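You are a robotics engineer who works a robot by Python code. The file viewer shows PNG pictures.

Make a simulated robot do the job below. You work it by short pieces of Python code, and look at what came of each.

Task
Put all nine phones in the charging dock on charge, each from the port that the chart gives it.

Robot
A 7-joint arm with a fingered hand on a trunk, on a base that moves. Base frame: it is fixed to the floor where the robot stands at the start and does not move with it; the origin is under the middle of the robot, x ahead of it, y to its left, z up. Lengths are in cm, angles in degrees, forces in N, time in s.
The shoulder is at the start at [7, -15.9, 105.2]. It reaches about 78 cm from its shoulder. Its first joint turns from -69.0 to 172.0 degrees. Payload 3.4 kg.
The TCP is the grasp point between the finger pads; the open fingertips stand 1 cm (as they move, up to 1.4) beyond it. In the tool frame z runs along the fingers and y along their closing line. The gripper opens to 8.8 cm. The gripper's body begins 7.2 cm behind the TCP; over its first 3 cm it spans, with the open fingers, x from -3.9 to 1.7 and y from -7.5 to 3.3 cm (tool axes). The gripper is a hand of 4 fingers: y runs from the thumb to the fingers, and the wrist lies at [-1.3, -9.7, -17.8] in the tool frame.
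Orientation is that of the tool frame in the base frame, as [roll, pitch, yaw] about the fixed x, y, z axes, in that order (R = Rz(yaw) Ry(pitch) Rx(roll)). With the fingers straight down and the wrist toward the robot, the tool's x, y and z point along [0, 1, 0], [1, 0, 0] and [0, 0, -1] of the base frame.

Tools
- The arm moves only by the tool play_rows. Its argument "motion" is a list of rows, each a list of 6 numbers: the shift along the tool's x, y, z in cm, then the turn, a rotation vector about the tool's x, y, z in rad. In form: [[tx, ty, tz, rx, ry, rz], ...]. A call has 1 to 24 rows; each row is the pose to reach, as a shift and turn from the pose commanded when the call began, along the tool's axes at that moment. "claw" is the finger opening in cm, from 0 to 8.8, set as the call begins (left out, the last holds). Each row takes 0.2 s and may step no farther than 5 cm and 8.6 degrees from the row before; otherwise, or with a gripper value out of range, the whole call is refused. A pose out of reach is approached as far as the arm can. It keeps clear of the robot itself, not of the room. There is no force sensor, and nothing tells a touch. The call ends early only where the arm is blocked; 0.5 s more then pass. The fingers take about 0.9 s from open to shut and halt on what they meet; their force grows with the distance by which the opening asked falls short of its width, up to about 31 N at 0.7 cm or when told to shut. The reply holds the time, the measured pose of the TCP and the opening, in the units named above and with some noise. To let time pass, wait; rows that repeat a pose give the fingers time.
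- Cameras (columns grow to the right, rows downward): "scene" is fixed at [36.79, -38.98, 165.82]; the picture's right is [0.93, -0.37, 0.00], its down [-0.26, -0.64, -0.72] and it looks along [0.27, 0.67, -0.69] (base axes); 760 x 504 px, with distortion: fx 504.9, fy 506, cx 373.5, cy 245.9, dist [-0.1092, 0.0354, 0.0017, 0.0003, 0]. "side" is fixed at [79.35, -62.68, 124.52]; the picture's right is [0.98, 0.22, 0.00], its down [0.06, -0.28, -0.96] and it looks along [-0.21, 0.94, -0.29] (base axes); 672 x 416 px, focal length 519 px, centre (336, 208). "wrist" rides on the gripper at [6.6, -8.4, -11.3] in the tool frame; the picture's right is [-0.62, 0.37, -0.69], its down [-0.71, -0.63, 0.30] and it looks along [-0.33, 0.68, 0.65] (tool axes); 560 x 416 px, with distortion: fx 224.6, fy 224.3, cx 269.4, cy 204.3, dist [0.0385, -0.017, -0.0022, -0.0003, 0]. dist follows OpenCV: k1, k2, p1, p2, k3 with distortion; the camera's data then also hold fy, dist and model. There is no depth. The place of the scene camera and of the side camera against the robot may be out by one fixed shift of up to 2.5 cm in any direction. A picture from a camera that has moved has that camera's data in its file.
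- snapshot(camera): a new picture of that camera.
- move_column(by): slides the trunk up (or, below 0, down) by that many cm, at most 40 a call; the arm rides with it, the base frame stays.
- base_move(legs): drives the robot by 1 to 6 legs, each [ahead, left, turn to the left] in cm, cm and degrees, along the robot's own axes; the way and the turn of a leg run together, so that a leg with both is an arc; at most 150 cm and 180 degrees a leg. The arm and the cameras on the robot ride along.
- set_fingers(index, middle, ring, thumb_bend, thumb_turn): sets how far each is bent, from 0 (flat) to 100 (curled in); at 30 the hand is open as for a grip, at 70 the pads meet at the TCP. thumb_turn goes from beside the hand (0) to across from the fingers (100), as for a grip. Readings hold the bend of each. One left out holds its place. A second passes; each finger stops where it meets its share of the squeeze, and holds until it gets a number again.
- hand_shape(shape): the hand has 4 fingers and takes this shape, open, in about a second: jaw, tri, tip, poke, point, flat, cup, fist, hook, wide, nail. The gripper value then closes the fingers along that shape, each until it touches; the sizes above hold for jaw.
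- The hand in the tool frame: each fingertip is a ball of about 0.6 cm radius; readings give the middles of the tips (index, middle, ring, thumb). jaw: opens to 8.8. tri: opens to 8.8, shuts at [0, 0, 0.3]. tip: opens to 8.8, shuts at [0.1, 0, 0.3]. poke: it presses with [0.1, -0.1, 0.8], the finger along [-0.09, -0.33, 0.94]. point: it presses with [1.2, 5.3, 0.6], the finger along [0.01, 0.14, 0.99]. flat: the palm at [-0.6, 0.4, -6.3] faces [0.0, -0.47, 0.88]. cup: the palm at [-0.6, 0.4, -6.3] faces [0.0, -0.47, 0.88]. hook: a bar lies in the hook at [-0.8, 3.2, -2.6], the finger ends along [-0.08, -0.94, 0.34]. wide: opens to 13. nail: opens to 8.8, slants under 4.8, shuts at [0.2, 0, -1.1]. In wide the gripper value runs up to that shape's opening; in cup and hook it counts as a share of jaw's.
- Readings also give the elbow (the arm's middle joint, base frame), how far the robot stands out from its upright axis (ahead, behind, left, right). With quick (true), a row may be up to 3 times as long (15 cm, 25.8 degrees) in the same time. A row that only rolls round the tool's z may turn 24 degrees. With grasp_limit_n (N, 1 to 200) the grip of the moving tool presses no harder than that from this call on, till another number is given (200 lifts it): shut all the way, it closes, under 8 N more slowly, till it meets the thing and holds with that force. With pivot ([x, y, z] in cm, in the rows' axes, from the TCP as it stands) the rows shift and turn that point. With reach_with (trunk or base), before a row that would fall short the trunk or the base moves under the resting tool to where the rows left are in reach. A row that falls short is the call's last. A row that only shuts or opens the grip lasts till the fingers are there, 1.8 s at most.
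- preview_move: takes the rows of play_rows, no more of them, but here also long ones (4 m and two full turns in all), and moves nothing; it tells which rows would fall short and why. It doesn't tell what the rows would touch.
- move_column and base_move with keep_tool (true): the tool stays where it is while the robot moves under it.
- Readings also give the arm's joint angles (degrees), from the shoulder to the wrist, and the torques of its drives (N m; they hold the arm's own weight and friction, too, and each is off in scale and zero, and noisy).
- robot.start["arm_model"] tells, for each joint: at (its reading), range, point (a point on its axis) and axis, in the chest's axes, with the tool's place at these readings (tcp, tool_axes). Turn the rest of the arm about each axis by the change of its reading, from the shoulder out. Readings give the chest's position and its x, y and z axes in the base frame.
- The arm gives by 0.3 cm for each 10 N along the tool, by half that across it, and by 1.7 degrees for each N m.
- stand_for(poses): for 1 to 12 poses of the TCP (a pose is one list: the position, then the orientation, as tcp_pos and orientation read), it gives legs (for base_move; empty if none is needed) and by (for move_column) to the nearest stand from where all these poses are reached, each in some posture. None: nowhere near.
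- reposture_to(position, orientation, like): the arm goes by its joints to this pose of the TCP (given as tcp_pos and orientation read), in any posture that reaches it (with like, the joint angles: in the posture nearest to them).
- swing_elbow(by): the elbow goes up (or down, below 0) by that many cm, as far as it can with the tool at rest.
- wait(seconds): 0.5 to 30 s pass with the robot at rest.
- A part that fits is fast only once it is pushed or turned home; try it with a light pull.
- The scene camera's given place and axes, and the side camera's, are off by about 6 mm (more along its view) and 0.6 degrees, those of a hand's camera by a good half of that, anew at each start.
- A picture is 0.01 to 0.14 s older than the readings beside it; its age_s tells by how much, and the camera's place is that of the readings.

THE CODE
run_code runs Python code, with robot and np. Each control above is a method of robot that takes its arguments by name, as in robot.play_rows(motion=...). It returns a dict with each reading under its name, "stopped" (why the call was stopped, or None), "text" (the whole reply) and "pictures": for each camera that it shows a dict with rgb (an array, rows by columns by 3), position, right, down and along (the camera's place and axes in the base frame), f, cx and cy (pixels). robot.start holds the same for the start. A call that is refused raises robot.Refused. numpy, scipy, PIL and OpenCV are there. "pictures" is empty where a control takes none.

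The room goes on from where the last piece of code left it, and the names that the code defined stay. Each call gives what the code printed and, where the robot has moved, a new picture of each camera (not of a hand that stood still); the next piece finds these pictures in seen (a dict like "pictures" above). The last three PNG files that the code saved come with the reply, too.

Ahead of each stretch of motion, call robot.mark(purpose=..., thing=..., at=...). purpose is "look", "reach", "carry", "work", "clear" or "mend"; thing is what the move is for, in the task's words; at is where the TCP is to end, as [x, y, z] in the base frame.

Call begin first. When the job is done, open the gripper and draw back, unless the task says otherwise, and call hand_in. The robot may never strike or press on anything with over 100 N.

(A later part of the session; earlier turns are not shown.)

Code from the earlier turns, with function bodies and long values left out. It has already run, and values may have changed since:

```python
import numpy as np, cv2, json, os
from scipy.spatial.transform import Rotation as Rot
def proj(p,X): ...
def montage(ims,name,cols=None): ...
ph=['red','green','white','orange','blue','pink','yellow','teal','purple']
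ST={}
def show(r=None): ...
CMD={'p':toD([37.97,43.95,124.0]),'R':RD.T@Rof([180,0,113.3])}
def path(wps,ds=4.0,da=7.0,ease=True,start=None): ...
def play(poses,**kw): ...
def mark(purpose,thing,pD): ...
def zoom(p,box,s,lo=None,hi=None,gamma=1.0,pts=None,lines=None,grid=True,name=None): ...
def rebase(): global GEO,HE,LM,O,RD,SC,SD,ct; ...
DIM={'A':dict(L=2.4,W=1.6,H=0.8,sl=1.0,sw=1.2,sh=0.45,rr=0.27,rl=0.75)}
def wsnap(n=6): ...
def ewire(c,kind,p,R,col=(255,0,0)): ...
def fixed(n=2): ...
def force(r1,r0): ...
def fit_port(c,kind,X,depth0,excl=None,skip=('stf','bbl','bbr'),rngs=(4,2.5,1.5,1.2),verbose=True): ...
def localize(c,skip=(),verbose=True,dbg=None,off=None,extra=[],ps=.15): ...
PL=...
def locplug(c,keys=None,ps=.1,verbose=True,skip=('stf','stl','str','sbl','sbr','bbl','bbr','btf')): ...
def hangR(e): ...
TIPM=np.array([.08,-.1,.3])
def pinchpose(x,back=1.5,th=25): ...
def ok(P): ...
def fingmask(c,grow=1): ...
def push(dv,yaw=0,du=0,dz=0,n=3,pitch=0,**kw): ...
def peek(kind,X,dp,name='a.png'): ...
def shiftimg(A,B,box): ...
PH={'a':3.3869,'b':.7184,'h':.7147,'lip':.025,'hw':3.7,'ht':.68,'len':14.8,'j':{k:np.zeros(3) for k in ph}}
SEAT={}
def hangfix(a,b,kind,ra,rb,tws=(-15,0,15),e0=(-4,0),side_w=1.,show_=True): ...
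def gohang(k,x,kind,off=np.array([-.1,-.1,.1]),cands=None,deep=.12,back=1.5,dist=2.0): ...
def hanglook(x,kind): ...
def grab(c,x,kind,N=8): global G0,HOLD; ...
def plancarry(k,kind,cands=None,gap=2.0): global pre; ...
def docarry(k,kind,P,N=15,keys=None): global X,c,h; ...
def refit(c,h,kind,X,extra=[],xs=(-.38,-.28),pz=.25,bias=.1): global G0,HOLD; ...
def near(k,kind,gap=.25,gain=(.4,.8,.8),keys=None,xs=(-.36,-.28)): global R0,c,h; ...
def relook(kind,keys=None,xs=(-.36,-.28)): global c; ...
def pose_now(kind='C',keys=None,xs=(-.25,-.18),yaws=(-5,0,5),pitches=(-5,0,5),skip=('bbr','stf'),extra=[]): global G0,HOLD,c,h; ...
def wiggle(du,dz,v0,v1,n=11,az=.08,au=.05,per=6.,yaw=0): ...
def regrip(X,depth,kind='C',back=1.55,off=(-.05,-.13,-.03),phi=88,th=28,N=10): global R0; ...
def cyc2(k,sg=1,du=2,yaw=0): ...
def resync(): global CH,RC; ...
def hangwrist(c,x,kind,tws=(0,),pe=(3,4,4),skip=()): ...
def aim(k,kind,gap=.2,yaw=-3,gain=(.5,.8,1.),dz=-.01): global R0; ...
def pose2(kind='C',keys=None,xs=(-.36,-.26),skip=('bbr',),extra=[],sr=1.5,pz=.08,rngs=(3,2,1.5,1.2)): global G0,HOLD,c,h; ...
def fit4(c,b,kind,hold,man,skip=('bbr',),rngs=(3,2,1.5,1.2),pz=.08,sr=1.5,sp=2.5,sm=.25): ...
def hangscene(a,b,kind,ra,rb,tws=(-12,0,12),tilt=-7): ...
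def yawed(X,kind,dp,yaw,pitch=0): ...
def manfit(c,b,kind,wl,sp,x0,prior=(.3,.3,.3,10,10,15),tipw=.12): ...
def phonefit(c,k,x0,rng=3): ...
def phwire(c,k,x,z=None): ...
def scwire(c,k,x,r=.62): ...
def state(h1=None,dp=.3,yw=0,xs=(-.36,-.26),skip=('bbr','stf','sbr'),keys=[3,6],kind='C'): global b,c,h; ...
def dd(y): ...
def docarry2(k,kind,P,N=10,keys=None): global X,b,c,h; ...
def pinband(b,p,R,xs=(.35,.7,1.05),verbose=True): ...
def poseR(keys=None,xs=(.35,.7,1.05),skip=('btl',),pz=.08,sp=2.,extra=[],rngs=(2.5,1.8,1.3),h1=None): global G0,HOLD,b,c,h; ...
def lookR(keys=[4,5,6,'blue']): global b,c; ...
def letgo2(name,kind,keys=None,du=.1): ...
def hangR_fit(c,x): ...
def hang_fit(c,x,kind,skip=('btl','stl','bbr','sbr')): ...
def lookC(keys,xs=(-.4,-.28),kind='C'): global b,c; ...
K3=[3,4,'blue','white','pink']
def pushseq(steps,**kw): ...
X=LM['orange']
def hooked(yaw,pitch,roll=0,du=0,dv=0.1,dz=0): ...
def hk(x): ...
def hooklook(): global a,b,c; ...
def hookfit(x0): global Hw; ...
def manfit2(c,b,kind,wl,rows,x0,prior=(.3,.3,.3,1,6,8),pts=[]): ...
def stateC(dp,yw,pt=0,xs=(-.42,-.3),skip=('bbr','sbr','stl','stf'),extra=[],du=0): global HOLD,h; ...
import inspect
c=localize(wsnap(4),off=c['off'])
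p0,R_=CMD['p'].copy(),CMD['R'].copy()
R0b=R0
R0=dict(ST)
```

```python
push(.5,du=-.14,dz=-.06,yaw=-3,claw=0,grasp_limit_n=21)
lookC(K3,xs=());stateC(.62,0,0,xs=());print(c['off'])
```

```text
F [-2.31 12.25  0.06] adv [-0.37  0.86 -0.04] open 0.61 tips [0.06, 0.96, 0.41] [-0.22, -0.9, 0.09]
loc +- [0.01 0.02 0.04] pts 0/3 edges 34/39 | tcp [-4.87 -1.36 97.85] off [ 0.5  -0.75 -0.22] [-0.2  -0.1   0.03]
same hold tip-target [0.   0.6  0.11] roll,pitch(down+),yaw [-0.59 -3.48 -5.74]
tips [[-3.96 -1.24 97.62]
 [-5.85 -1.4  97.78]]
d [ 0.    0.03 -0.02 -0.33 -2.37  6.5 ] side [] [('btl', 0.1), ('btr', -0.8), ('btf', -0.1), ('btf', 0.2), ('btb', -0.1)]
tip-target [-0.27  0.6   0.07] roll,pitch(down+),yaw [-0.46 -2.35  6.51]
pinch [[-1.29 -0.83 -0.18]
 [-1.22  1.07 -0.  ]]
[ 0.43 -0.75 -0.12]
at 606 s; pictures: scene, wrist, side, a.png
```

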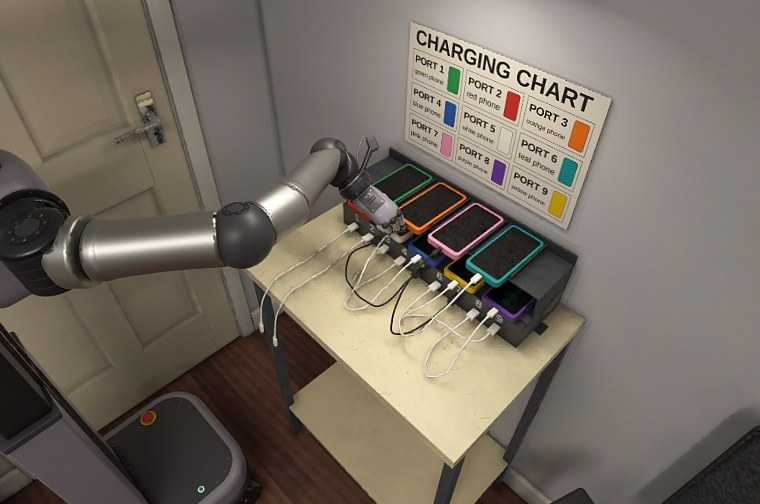

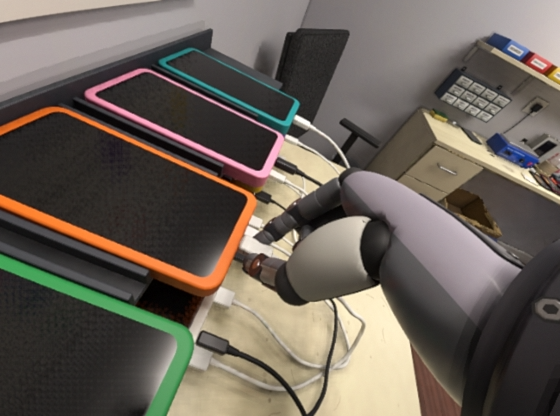

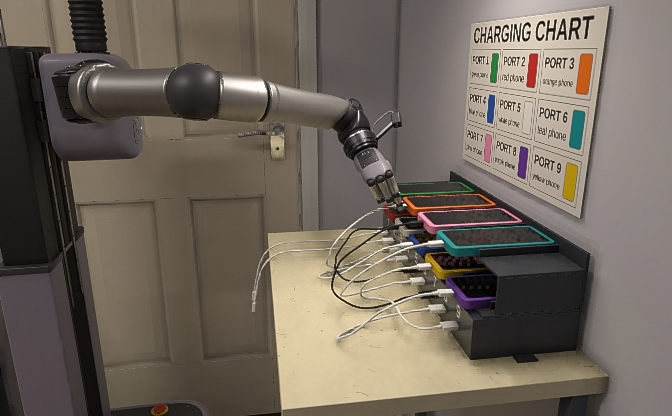

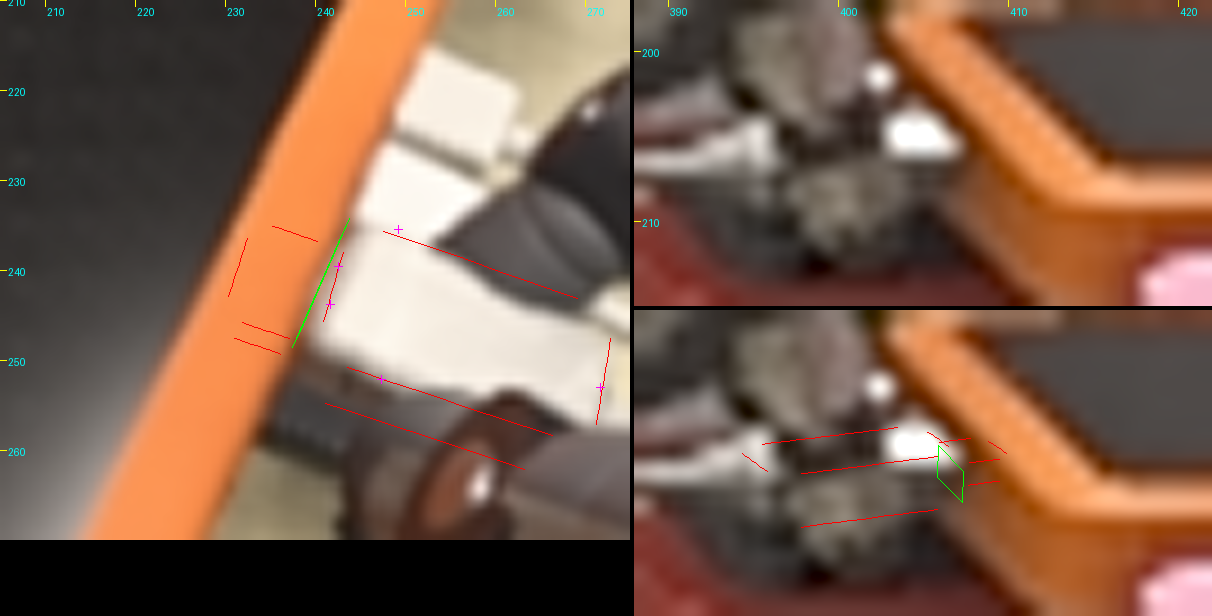

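```python
push(.3,du=-.04,dz=0,yaw=0,claw=0,grasp_limit_n=22)
c_=peek('C',X,.66)
```

```text
F [-3.1  15.86  0.44] adv [-0.39  1.02  0.07] open 0.62 tips [0.05, 1.04, 0.41] [-0.17, -0.85, 0.15]
at 607 s; pictures: scene, wrist, side, a.png
```

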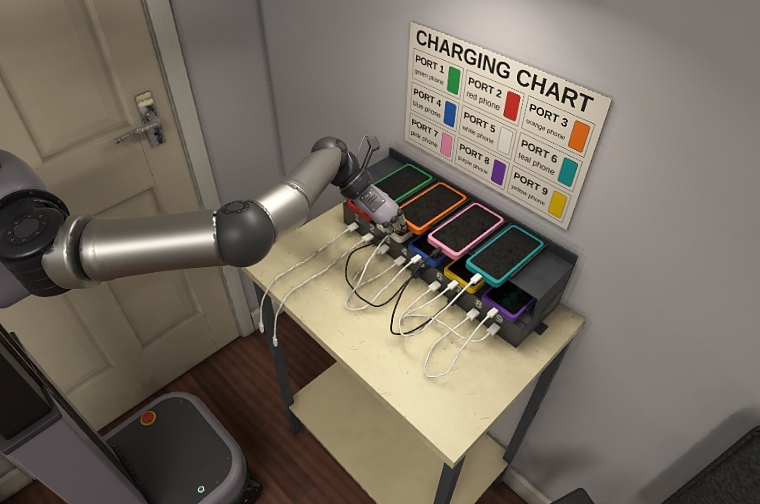

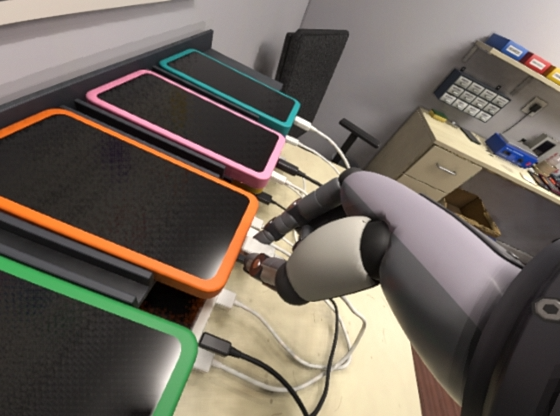

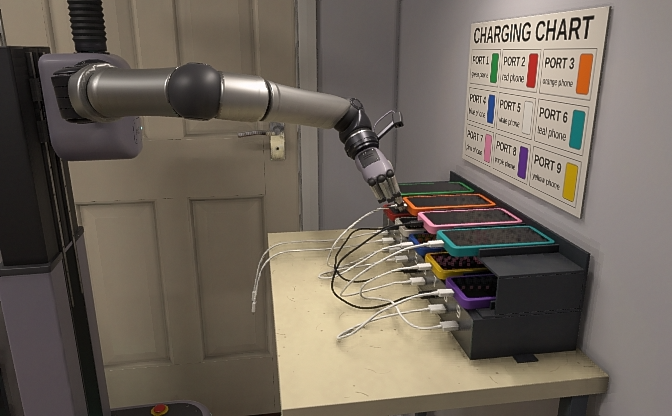

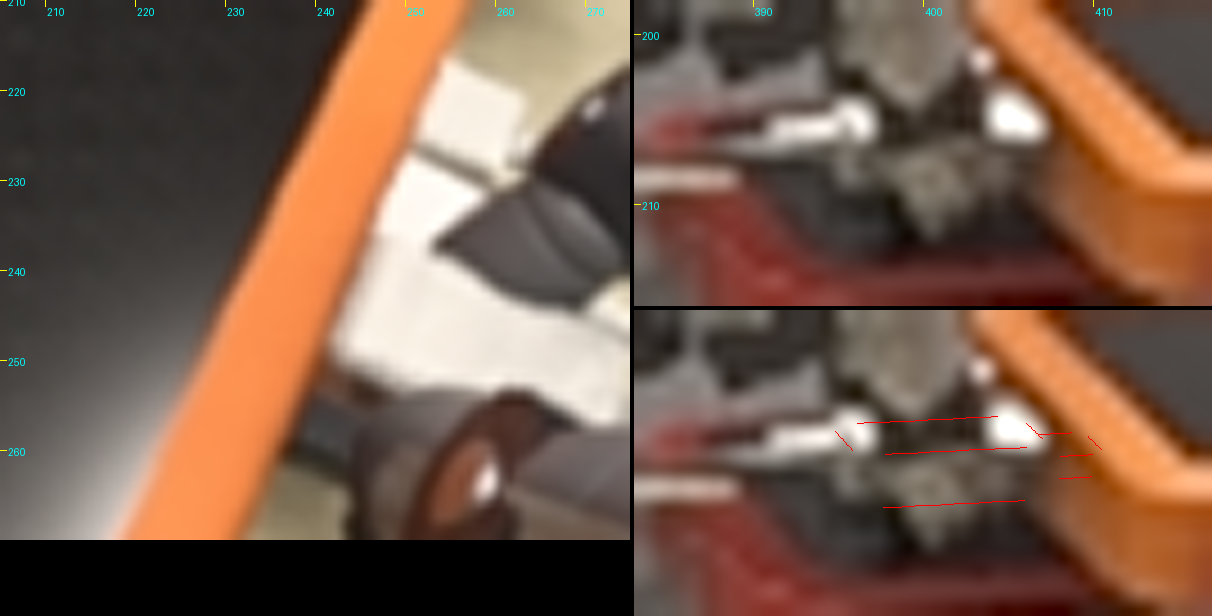

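```python
mark('work','light pull on the plug in the orange phone',CMD['p']+[.35,-1.35,.15])
push(-1.35,du=.35,dz=.15,yaw=4,claw=0,grasp_limit_n=11)
c_=peek('C',X,.66)
```

```text
F [-0.48 -2.08  0.61] adv [-0.43  0.45 -0.11] open 0.71 tips [0.11, 0.86, 0.45] [0.28, -1.02, 0.17]
at 608 s; pictures: scene, wrist, side, a.png
```

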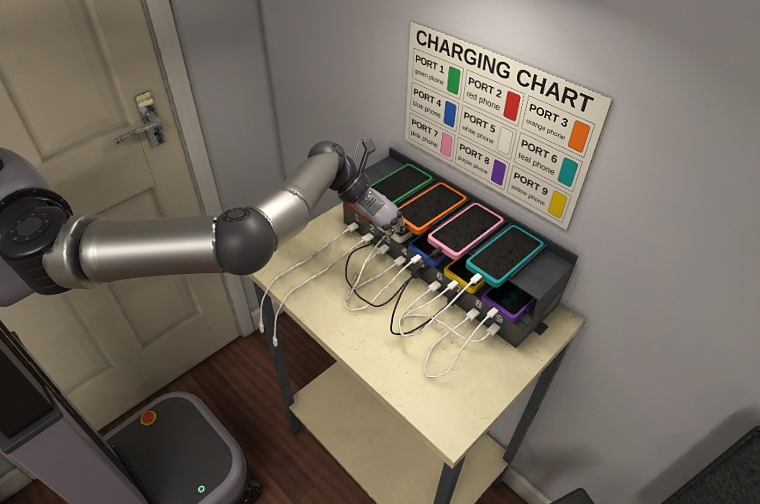

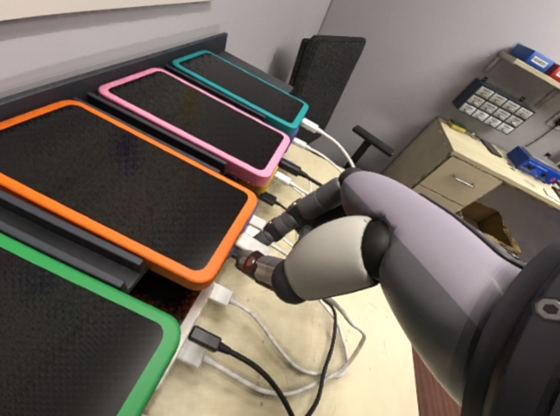

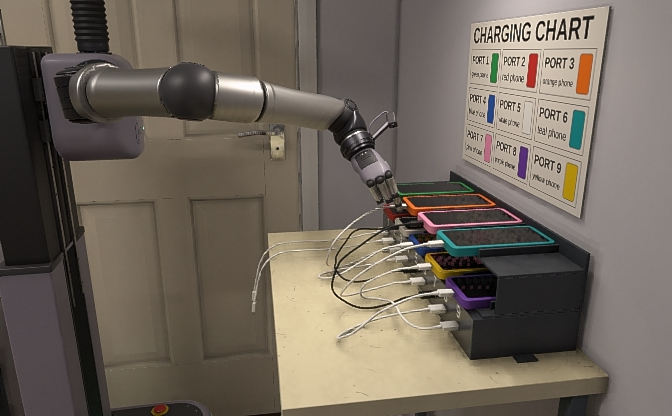

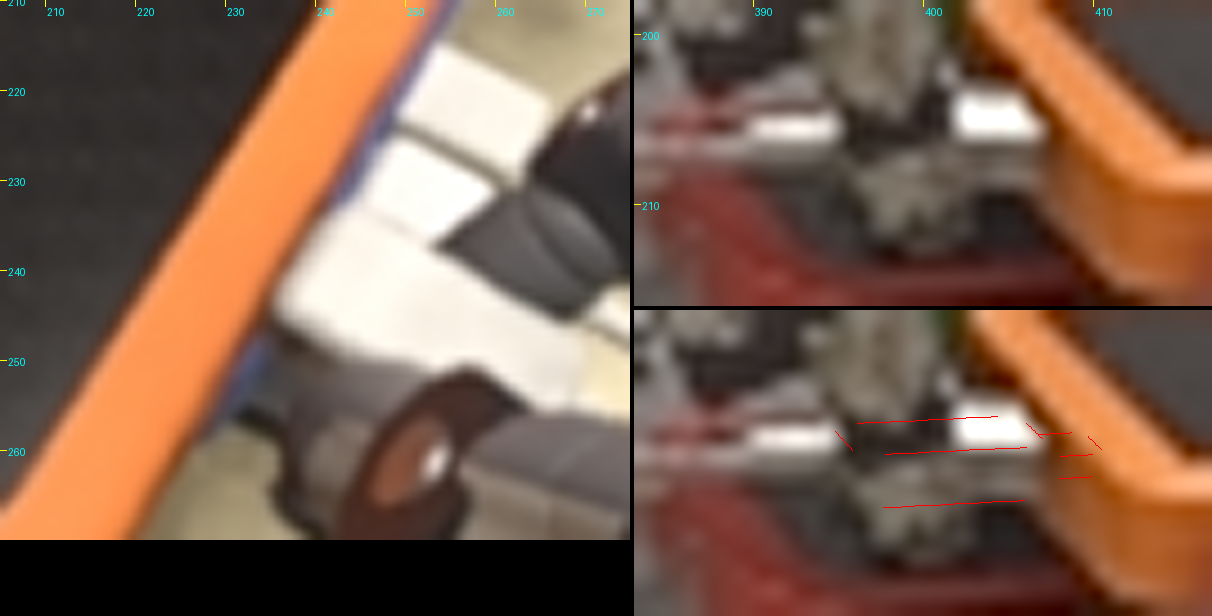

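```python
c=letgo2('orange','C',keys=[3,4,'blue']);PL['orange']=SEAT['orange']
```

```text
t 610.3 tcpD [ -4.87  -5.44 100.7 ] ori [-179.8, -28.0, 17.6] open 2.01 stopped None 
 q [101.3, 58.1, 72.3, 95.4, 51.0, 90.9, -35.7] tau [12.68, -0.97, 5.39, -0.96, -0.4, 0.17, -0.16] 
 tips [[0.02, 1.61, 0.4], [-0.75, -0.28, -4.01], [-2.12, -0.57, -4.7], [0.04, -1.67, 0.17]] bend [60.0, 93.0, 95.0, 60.0, 100.0] elbow [  0.11 -38.97 119.93] chest [-0.95, 33.68, 117.54]
loc +- [0.02 0.03 0.03] pts 0/2 edges 30/38 | tcp [ -4.99  -5.63 100.81] off [-0.04 -0.18 -0.01] [-0.38  0.07 -0.32]
with plugs 20 shift [ 0.02  0.02 -0.13] +- [0.02 0.03 0.03] off [-0.02 -0.15 -0.14]
code21:65: RuntimeWarning: invalid value encountered in sqrt
  return x,np.sqrt(np.diag(np.linalg.pinv(s.jac.T@s.jac))),np.sqrt(np.mean(e**2))
depth,du,dz,roll,pitch,yaw [  0.91   0.06   0.01 -24.82  -3.03  -2.57] +- [ nan 0.   0.03 0.   0.   0.  ] rms 0.13 3
at 610 s; pictures: scene, wrist, side, b.png, a.png
```

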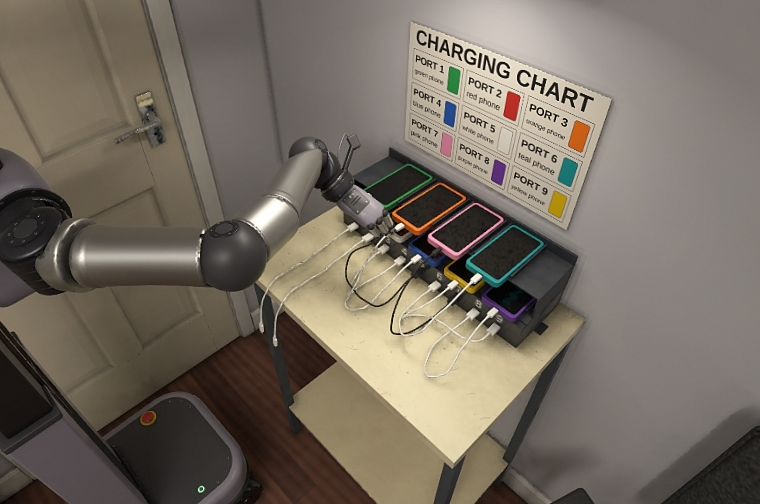

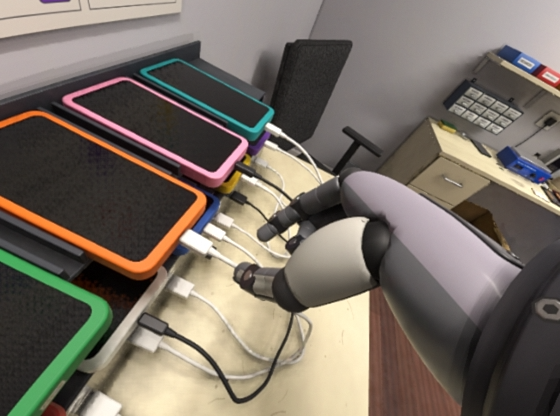

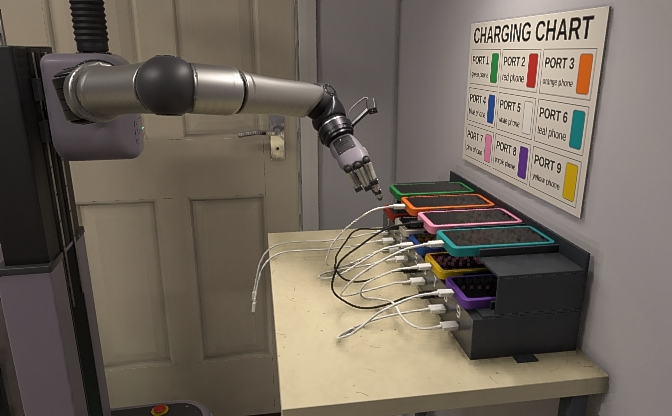

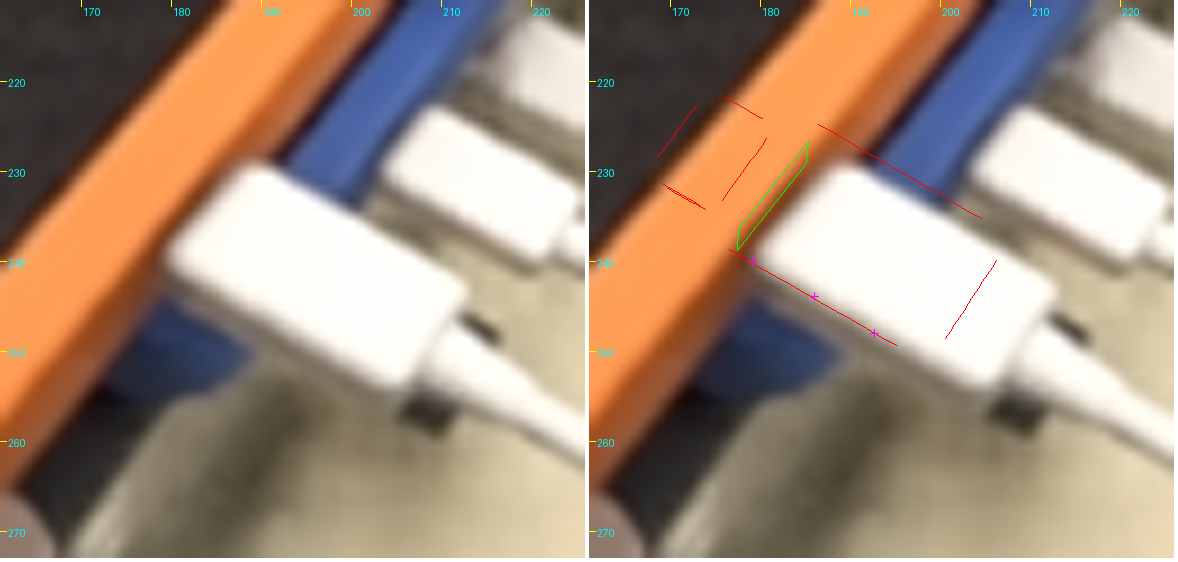

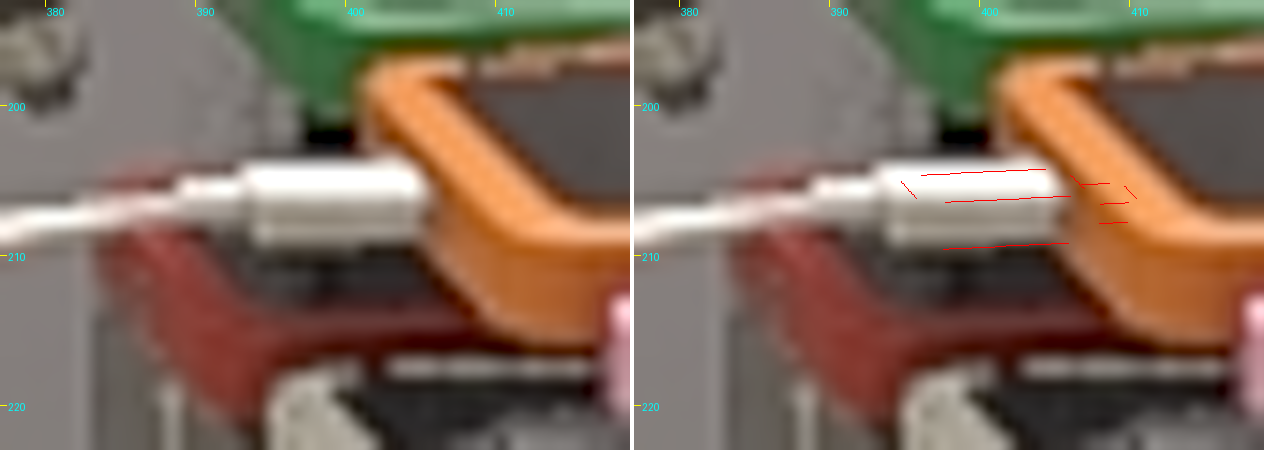

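```python
ph_all=list(ph)
ph[:]=[k for k in ph_all if k!='orange']
c=localize(wsnap(10),off=np.array([0,-.1,-.2]));c=locplug(c,keys=[2,3,4,'blue'])
ph[:]=ph_all
xo=phonefit(c,'orange',[0,-.3,0]);xo=phonefit(c,'orange',xo,rng=2)
xg=phonefit(c,'green',[0,0,0]);xp=phonefit(c,'pink',[0,0,0]);xr=None
Xo=LM['orange']+[xo[0],xo[1],0]
x_,p_=fit_port(c,'C',Xo,.66,fingmask(c),skip=('stf','stl','str','sbl','sbr','bbr','sl','sr','sf'),rngs=(2.5,1.8,1.3))
uv=proj(c,Xo)[0];zoom(c,(uv[0]-20,uv[1]-22,uv[0]+45,uv[1]+40),9,gamma=.9,lines=ewire(c,'C',*p_)+phwire(c,'orange',xo,z=(PH['ht'],)),pts=[m[2] for m in c['M']],name='b.png')
a,b=fixed(14)
x=hangfix(a,b,'C',(275.3,338),(254,302));print(x)
```

```text
loc +- [0.02 0.03 0.03] pts 0/2 edges 30/30 | tcp [ -4.97  -5.58 100.68] off [-0.03 -0.13 -0.15] [-0.5   0.05 -0.3 ]
with plugs 23 shift [-0.01 -0.02 -0.06] +- [0.02 0.03 0.03] off [-0.03 -0.12 -0.2 ]
orange shift u,v,yaw [-0.16 -0.21 -0.56] +- [0.02 0.01 0.17] 14 [[-1.8, 0.7], [-0.9, 0.7], [0.0, 0.7], [0.9, 0.7], [1.8, 0.7], [2.5, 0.7], [-3.4, 6.0], [-3.4, 9.0], [3.4, 1.6], [3.4, 2.2], [3.4, 2.9], [3.4, 3.8], [3.4, 6.0], [3.4, 9.0]]
orange shift u,v,yaw [-0.16 -0.2  -0.49] +- [0.01 0.01 0.17] 18 [[-2.5, 0.7], [-1.8, 0.7], [-0.9, 0.7], [0.0, 0.7], [0.9, 0.7], [1.8, 0.7], [2.5, 0.7], [-3.4, 1.6], [-3.4, 2.2], [-3.4, 2.9], [-3.4, 3.8], [-3.4, 6.0], [3.4, 1.6], [3.4, 2.2], [3.4, 2.9], [3.4, 3.8], [3.4, 6.0], [3.4, 9.0]]
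green shift u,v,yaw [ 0.01 -0.    0.04] +- [0.02 0.01 0.3 ] 8 [[0.0, 0.7], [0.9, 0.7], [1.8, 0.7], [2.5, 0.7], [3.4, 1.6], [3.4, 2.2], [3.4, 2.9], [3.4, 3.8]]
pink shift u,v,yaw [-0.03  0.01 -0.31] +- [0.03 0.01 0.26] 13 [[-2.5, 0.7], [-1.8, 0.7], [-0.9, 0.7], [0.0, 0.7], [0.9, 0.7], [1.8, 0.7], [2.5, 0.7], [-3.4, 1.6], [-3.4, 2.2], [-3.4, 2.9], [-3.4, 3.8], [-3.4, 6.0], [-3.4, 9.0]]
depth,du,dz,roll,pitch,yaw [ 0.6  -0.02 -0.    0.62 -1.74 -3.39] +- [0.02 0.02 0.03 1.2  2.68 1.49] rms 0.14 13
rear [-14.91 -28.39  76.01] [array([-0.3,  0.5]), array([ 0.5, -0.3])]
hang [-14.9  -28.64  73.89  -1.85   0.43  -3.71] +- [0.11 0.08 0.08 3.54 2.96 3.98] score 2.9 of [3, 3]
hang [-14.88 -28.65  73.89  -2.07   0.39  -2.37] +- [0.11 0.08 0.08 3.51 2.96 3.45] score 2.9 of [3, 3]
hang [-14.83 -28.44  73.86  -1.59   1.16  29.73] +- [0.11 0.09 0.08 4.37 3.16 4.49] score 1.9 of [2, 4]
[-14.88 -28.65  73.89  -2.07   0.39  -2.37]
at 610 s; pictures: b.png, a.png
```

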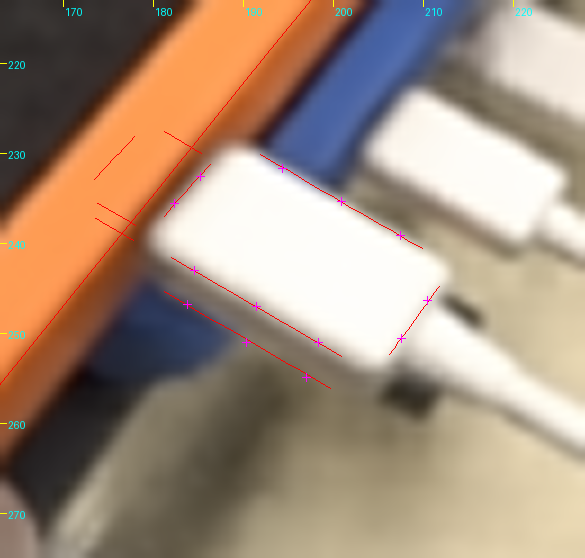

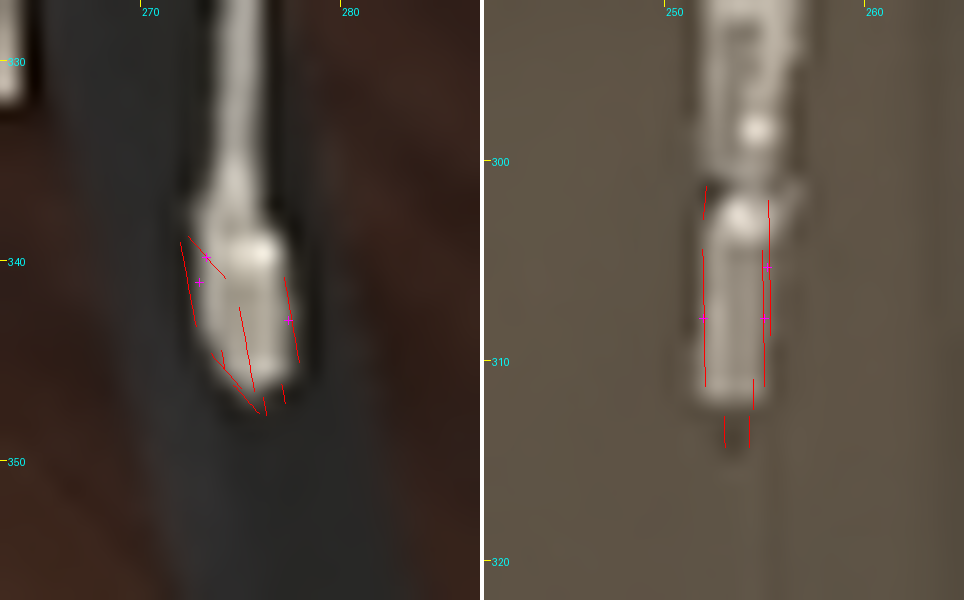

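```python
LM['orange']=Xo.copy();SEAT['orange']=('C',)+p_;PL['orange']=SEAT['orange']
for k_,v_ in PL.items():
    if k_ in LM: print(k_,v_[0],v_[1]+v_[2][:,0]*DIM[v_[0]]['sl']-LM[k_])
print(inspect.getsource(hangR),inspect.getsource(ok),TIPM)
im=zoom(a,(245,290,300,360),12,gamma=.9);im2=zoom(b,(235,250,285,320),12,gamma=.8);montage([im,im2],'a.png',2)
```

```text
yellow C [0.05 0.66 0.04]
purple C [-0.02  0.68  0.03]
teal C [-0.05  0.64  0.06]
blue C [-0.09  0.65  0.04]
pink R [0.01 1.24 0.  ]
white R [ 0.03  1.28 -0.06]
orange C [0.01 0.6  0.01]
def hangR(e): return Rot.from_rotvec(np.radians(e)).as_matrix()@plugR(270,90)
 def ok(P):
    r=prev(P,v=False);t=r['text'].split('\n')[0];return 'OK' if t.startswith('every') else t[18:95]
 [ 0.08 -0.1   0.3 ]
at 610 s; pictures: a.png
```

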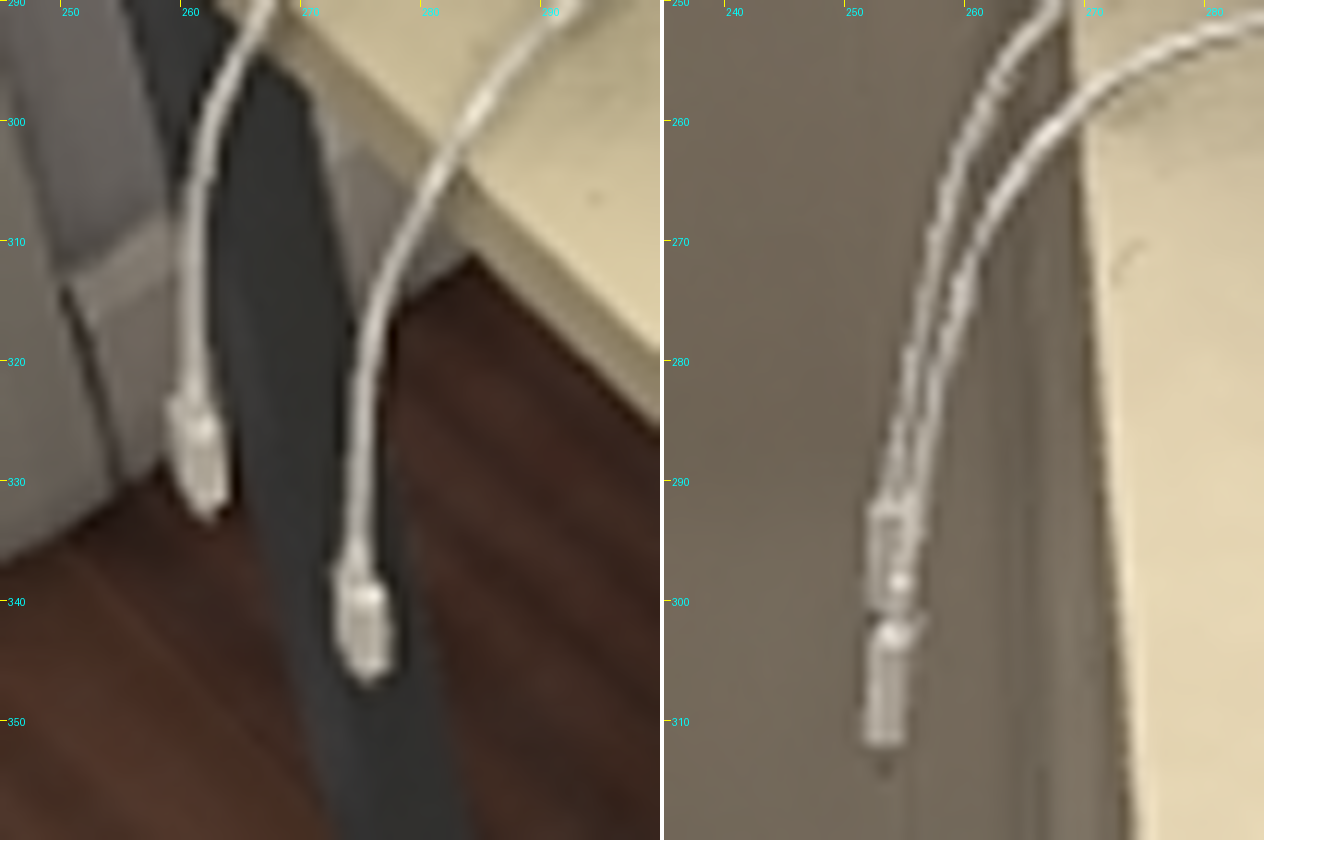

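```python
x=np.array([-14.88,-28.66,73.89,-6.,0,-2.]);x[1]=-28.45+ (hangR(x[3:])[:,0]*2.13)[1];print(x)
c=gohang(2,x,'C',off=np.array([0,.1,-.25]),deep=0,dist=2.2,back=1.55,cands=[(1,0,0,1),(1,5,18,1),(1,5,18,3),(1,0,20,0),(1,10,20,2),(1,0,-15,0)])
```

```text
[-14.88 -28.67  73.89  -6.     0.    -2.  ]
(1, 0, 0, 1) 22 OK
t 615.2 tcpD [-15.05 -31.17  76.22] ori [179.9, 59.2, -160.4] open 2.05 stopped None 
 q [129.0, 137.8, 6.8, 111.6, 133.6, 24.1, 0.1] tau [-0.19, -3.54, 2.51, 2.55, 0.18, 0.18, -0.14] 
 tips [[0.02, 1.61, 0.4], [-0.75, -0.28, -4.01], [-2.12, -0.57, -4.7], [0.0, -1.79, 0.23]] bend [60.0, 93.0, 95.0, 59.0, 100.0] elbow [ -2.17 -69.94 103.26] chest [-0.99, 33.69, 118.12]
tips [[-16.54 -30.64  75.86]
 [-13.15 -30.89  75.97]] cmd off [ 0.12 -0.02 -0.05]
at 615 s; pictures: scene, wrist, side, a.png
```

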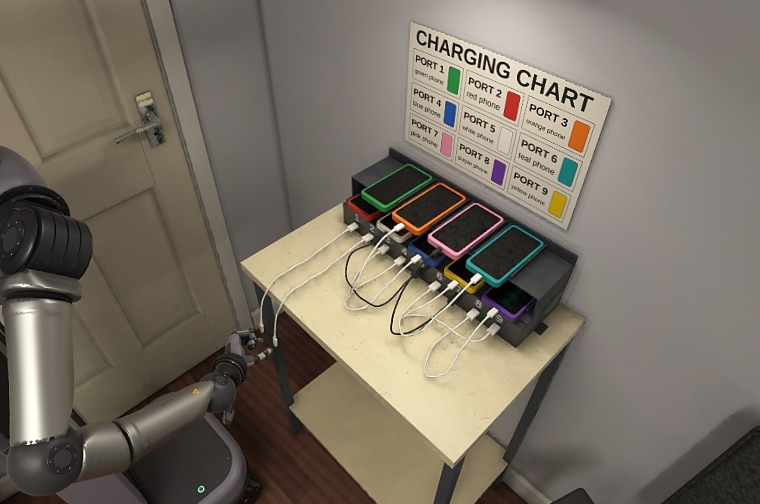

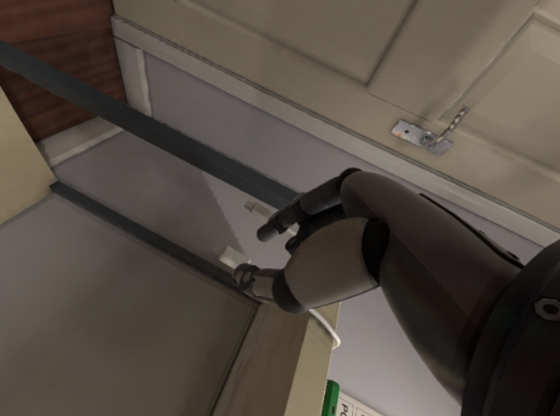

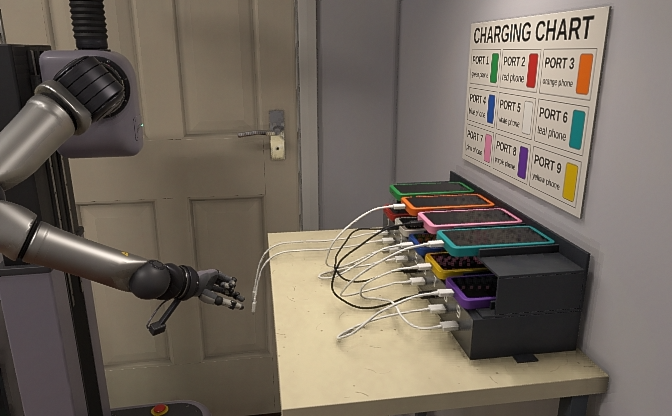

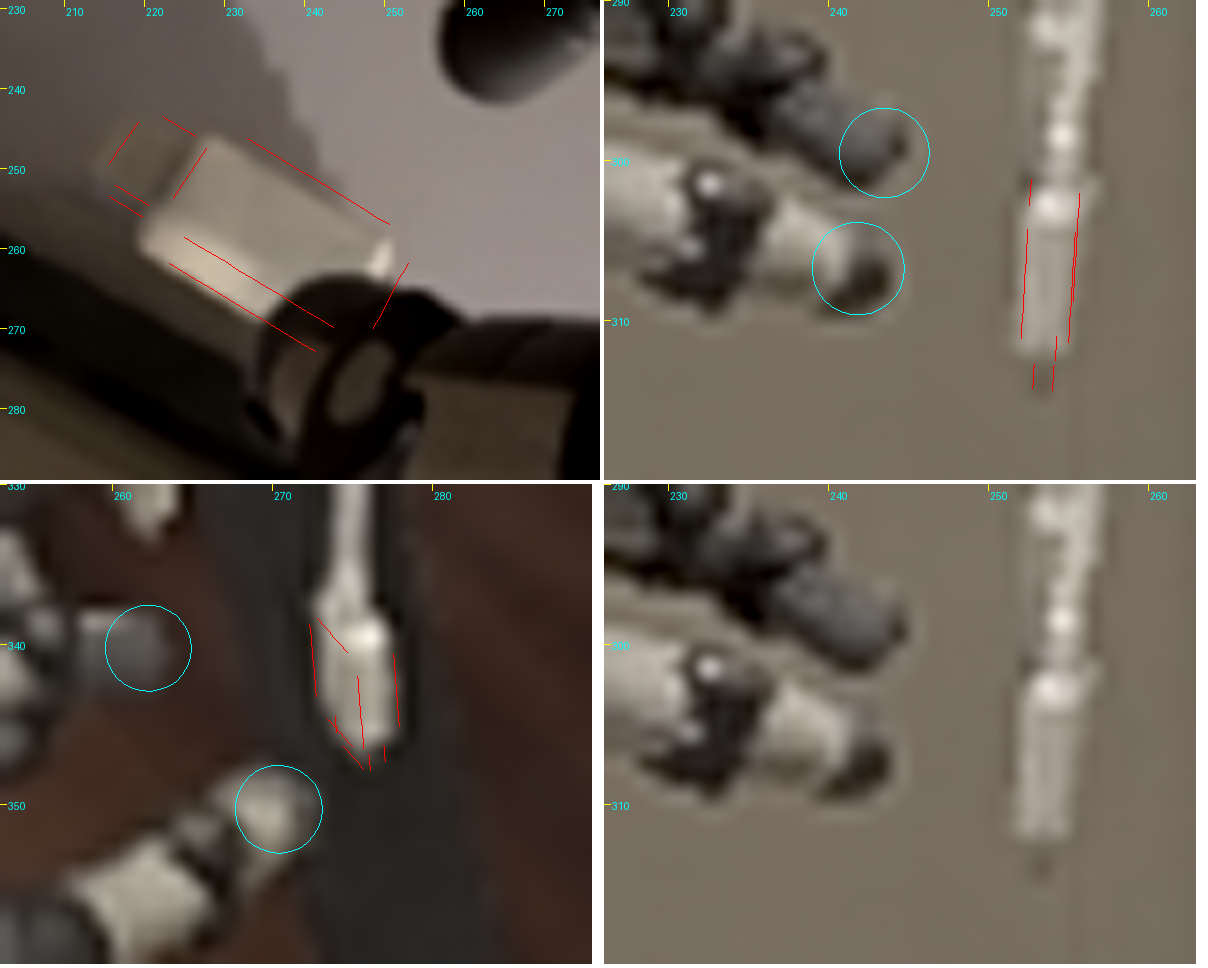

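```python
x[1]-=.05
x2=hang_fit(c,x,'C',skip=('stl','bbr','sbr'))
```

```text
[-14.77 -28.71  73.78  -6.46  -2.35 -21.25] [('btl', -0.2), ('btl', 0.0), ('bbl', -0.2), ('bbl', -0.3), ('sbl', 0.2), ('btr', 0.8), ('btr', 0.3), ('btr', 0.2), ('btf', 0.9), ('btb', -0.3), ('stf', -0.2)]
tips in plug [[-1.87 -0.83  2.64]
 [-1.88  2.43  1.65]]
at 615 s; pictures: b.png
```

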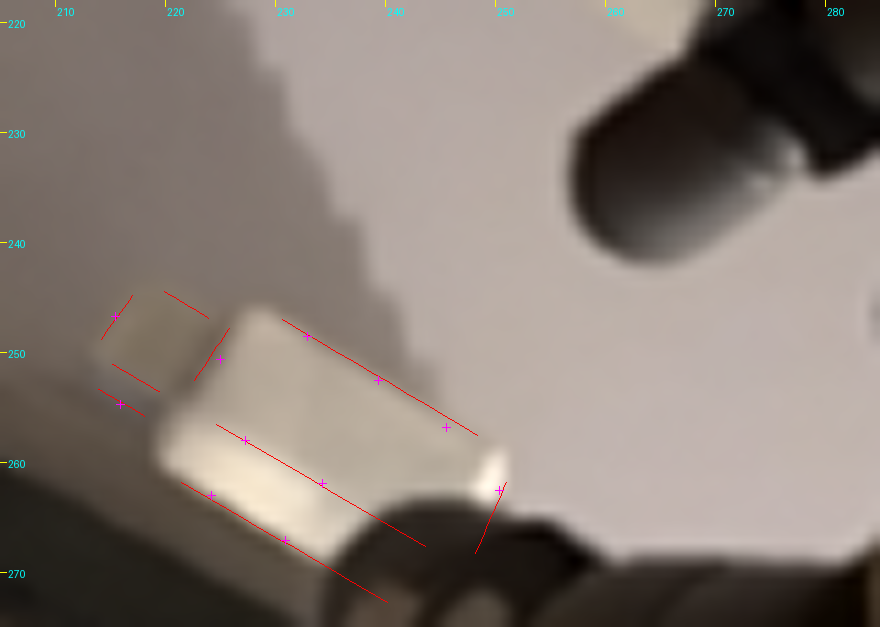

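```python
a,b=fixed(24)
T_=[]
for tw in(None,-5,-20):
    y=x2.copy()
    if tw is not None: y[5]=tw;y[:3]=[-14.85,-28.66 if tw==-20 else -28.72,73.85];y[4]=0
    L=lambda q:[] if tw is None else ewire(q,'C',y[:3],hangR(y[3:]))
    T_.append(zoom(b,(246,296,262,317),22,lo=85,hi=190,lines=L(b)))
    T_.append(zoom(a,(267,331,283,352),22,lo=20,hi=230,lines=L(a)))
montage([T_[0],T_[2],T_[4],T_[1],T_[3],T_[5]],'a.png',3)
print(b['avg'][304:311,249:260].mean((0,2)))
```

```text
[ 82.26  80.43  81.53 135.5  130.86 128.69  97.52  80.67  81.24  81.    81.68]
at 615 s; pictures: a.png
```

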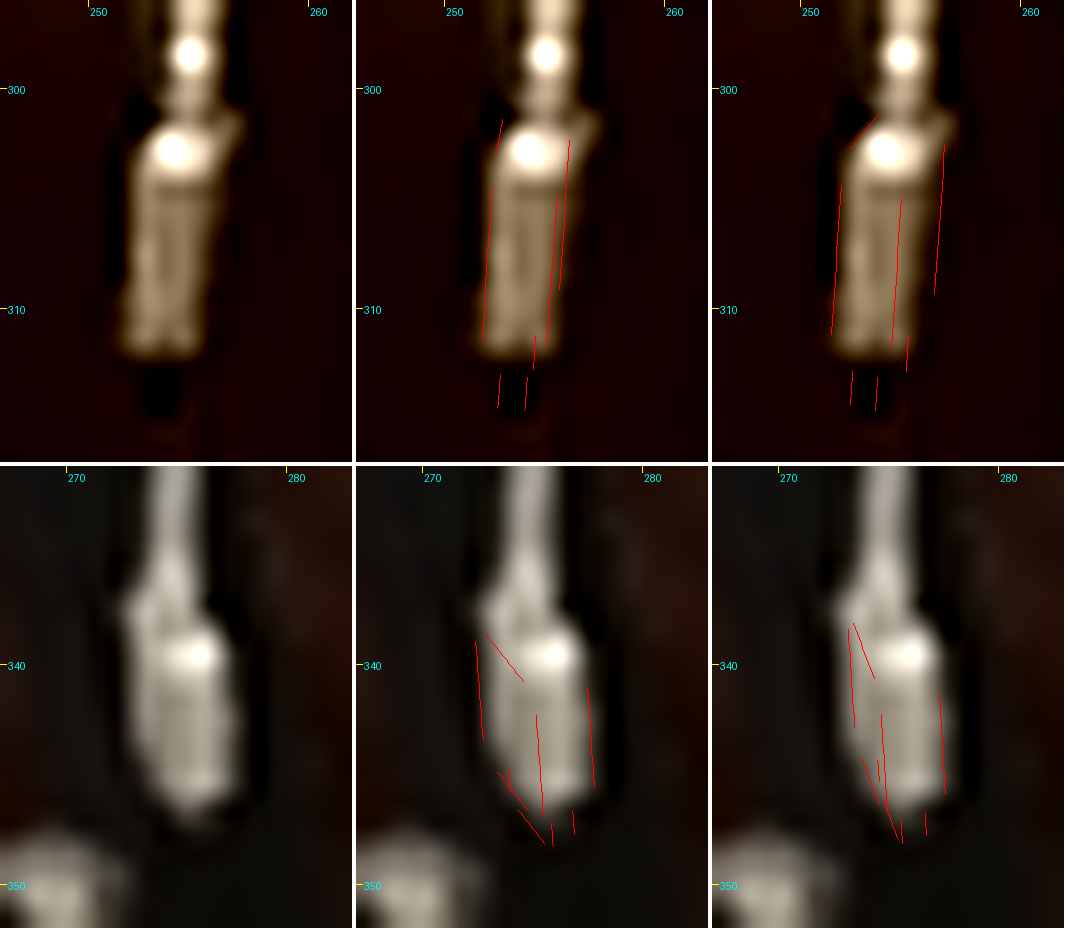

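```python
x=np.array([-14.8,-28.67,73.8,-6.3,-1,-16.])
g,R=pinchpose(x,1.55);Rpl=hangR(x[3:]);offm=c['tcp'][0]-CMD['p']
tipm=np.array(ST['fingertips'])[[0,3]].mean(0);tg=x[:3]-Rpl[:,0]*1.55-Rpl[:,2]*.07
g=tg-R@tipm-offm;print(g,CMD['p'],np.degrees(Rot.from_matrix(R@CMD['R'].T).as_rotvec()))
P=path([(g,R)],ds=.8,da=5);print(len(P),ok(P))
play(P);show();c=hanglook(x,'C');print('tips in plug',(c['tp']-x[:3])@hangR(x[3:]))
x2=hang_fit(c,x,'C')
```

```text
[-15.07 -28.64  75.55] [-15.06 -31.01  76.13] [ -0.36  -1.72 -13.92]
4 OK
t 617.2 tcpD [-15.03 -28.5   75.5 ] ori [-176.3, 58.7, -171.3] open 2.05 stopped None 
 q [133.7, 138.0, -1.1, 114.8, 133.0, 3.3, 4.1] tau [0.32, -4.37, 2.29, 2.89, 0.0, 0.05, -0.12] 
 tips [[0.02, 1.61, 0.4], [-0.75, -0.28, -4.01], [-2.12, -0.57, -4.7], [0.0, -1.79, 0.23]] bend [60.0, 93.0, 95.0, 59.0, 100.0] elbow [ -2.38 -68.71 101.74] chest [-0.98, 33.73, 117.98]
tips [[-16.57 -27.69  75.09]
 [-13.34 -28.76  75.31]] cmd off [-0.05  0.19 -0.18]
tips in plug [[-1.39 -1.93 -0.31]
 [-1.48  1.47 -0.16]]
[-15.02 -28.65  73.7   -7.13  -1.1  -16.38] [('bbl', -0.6), ('bbl', -0.6), ('bbl', -0.4), ('btr', 0.5), ('btr', 0.5), ('btr', 0.3), ('str', -0.1), ('btf', 0.2), ('btf', 0.5), ('btb', -0.1), ('btb', -0.2), ('stf', -0.2)]
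tips in plug [[-1.5  -1.7  -0.31]
 [-1.58  1.7  -0.18]]
at 617 s; pictures: scene, wrist, side, a.png, b.png
```

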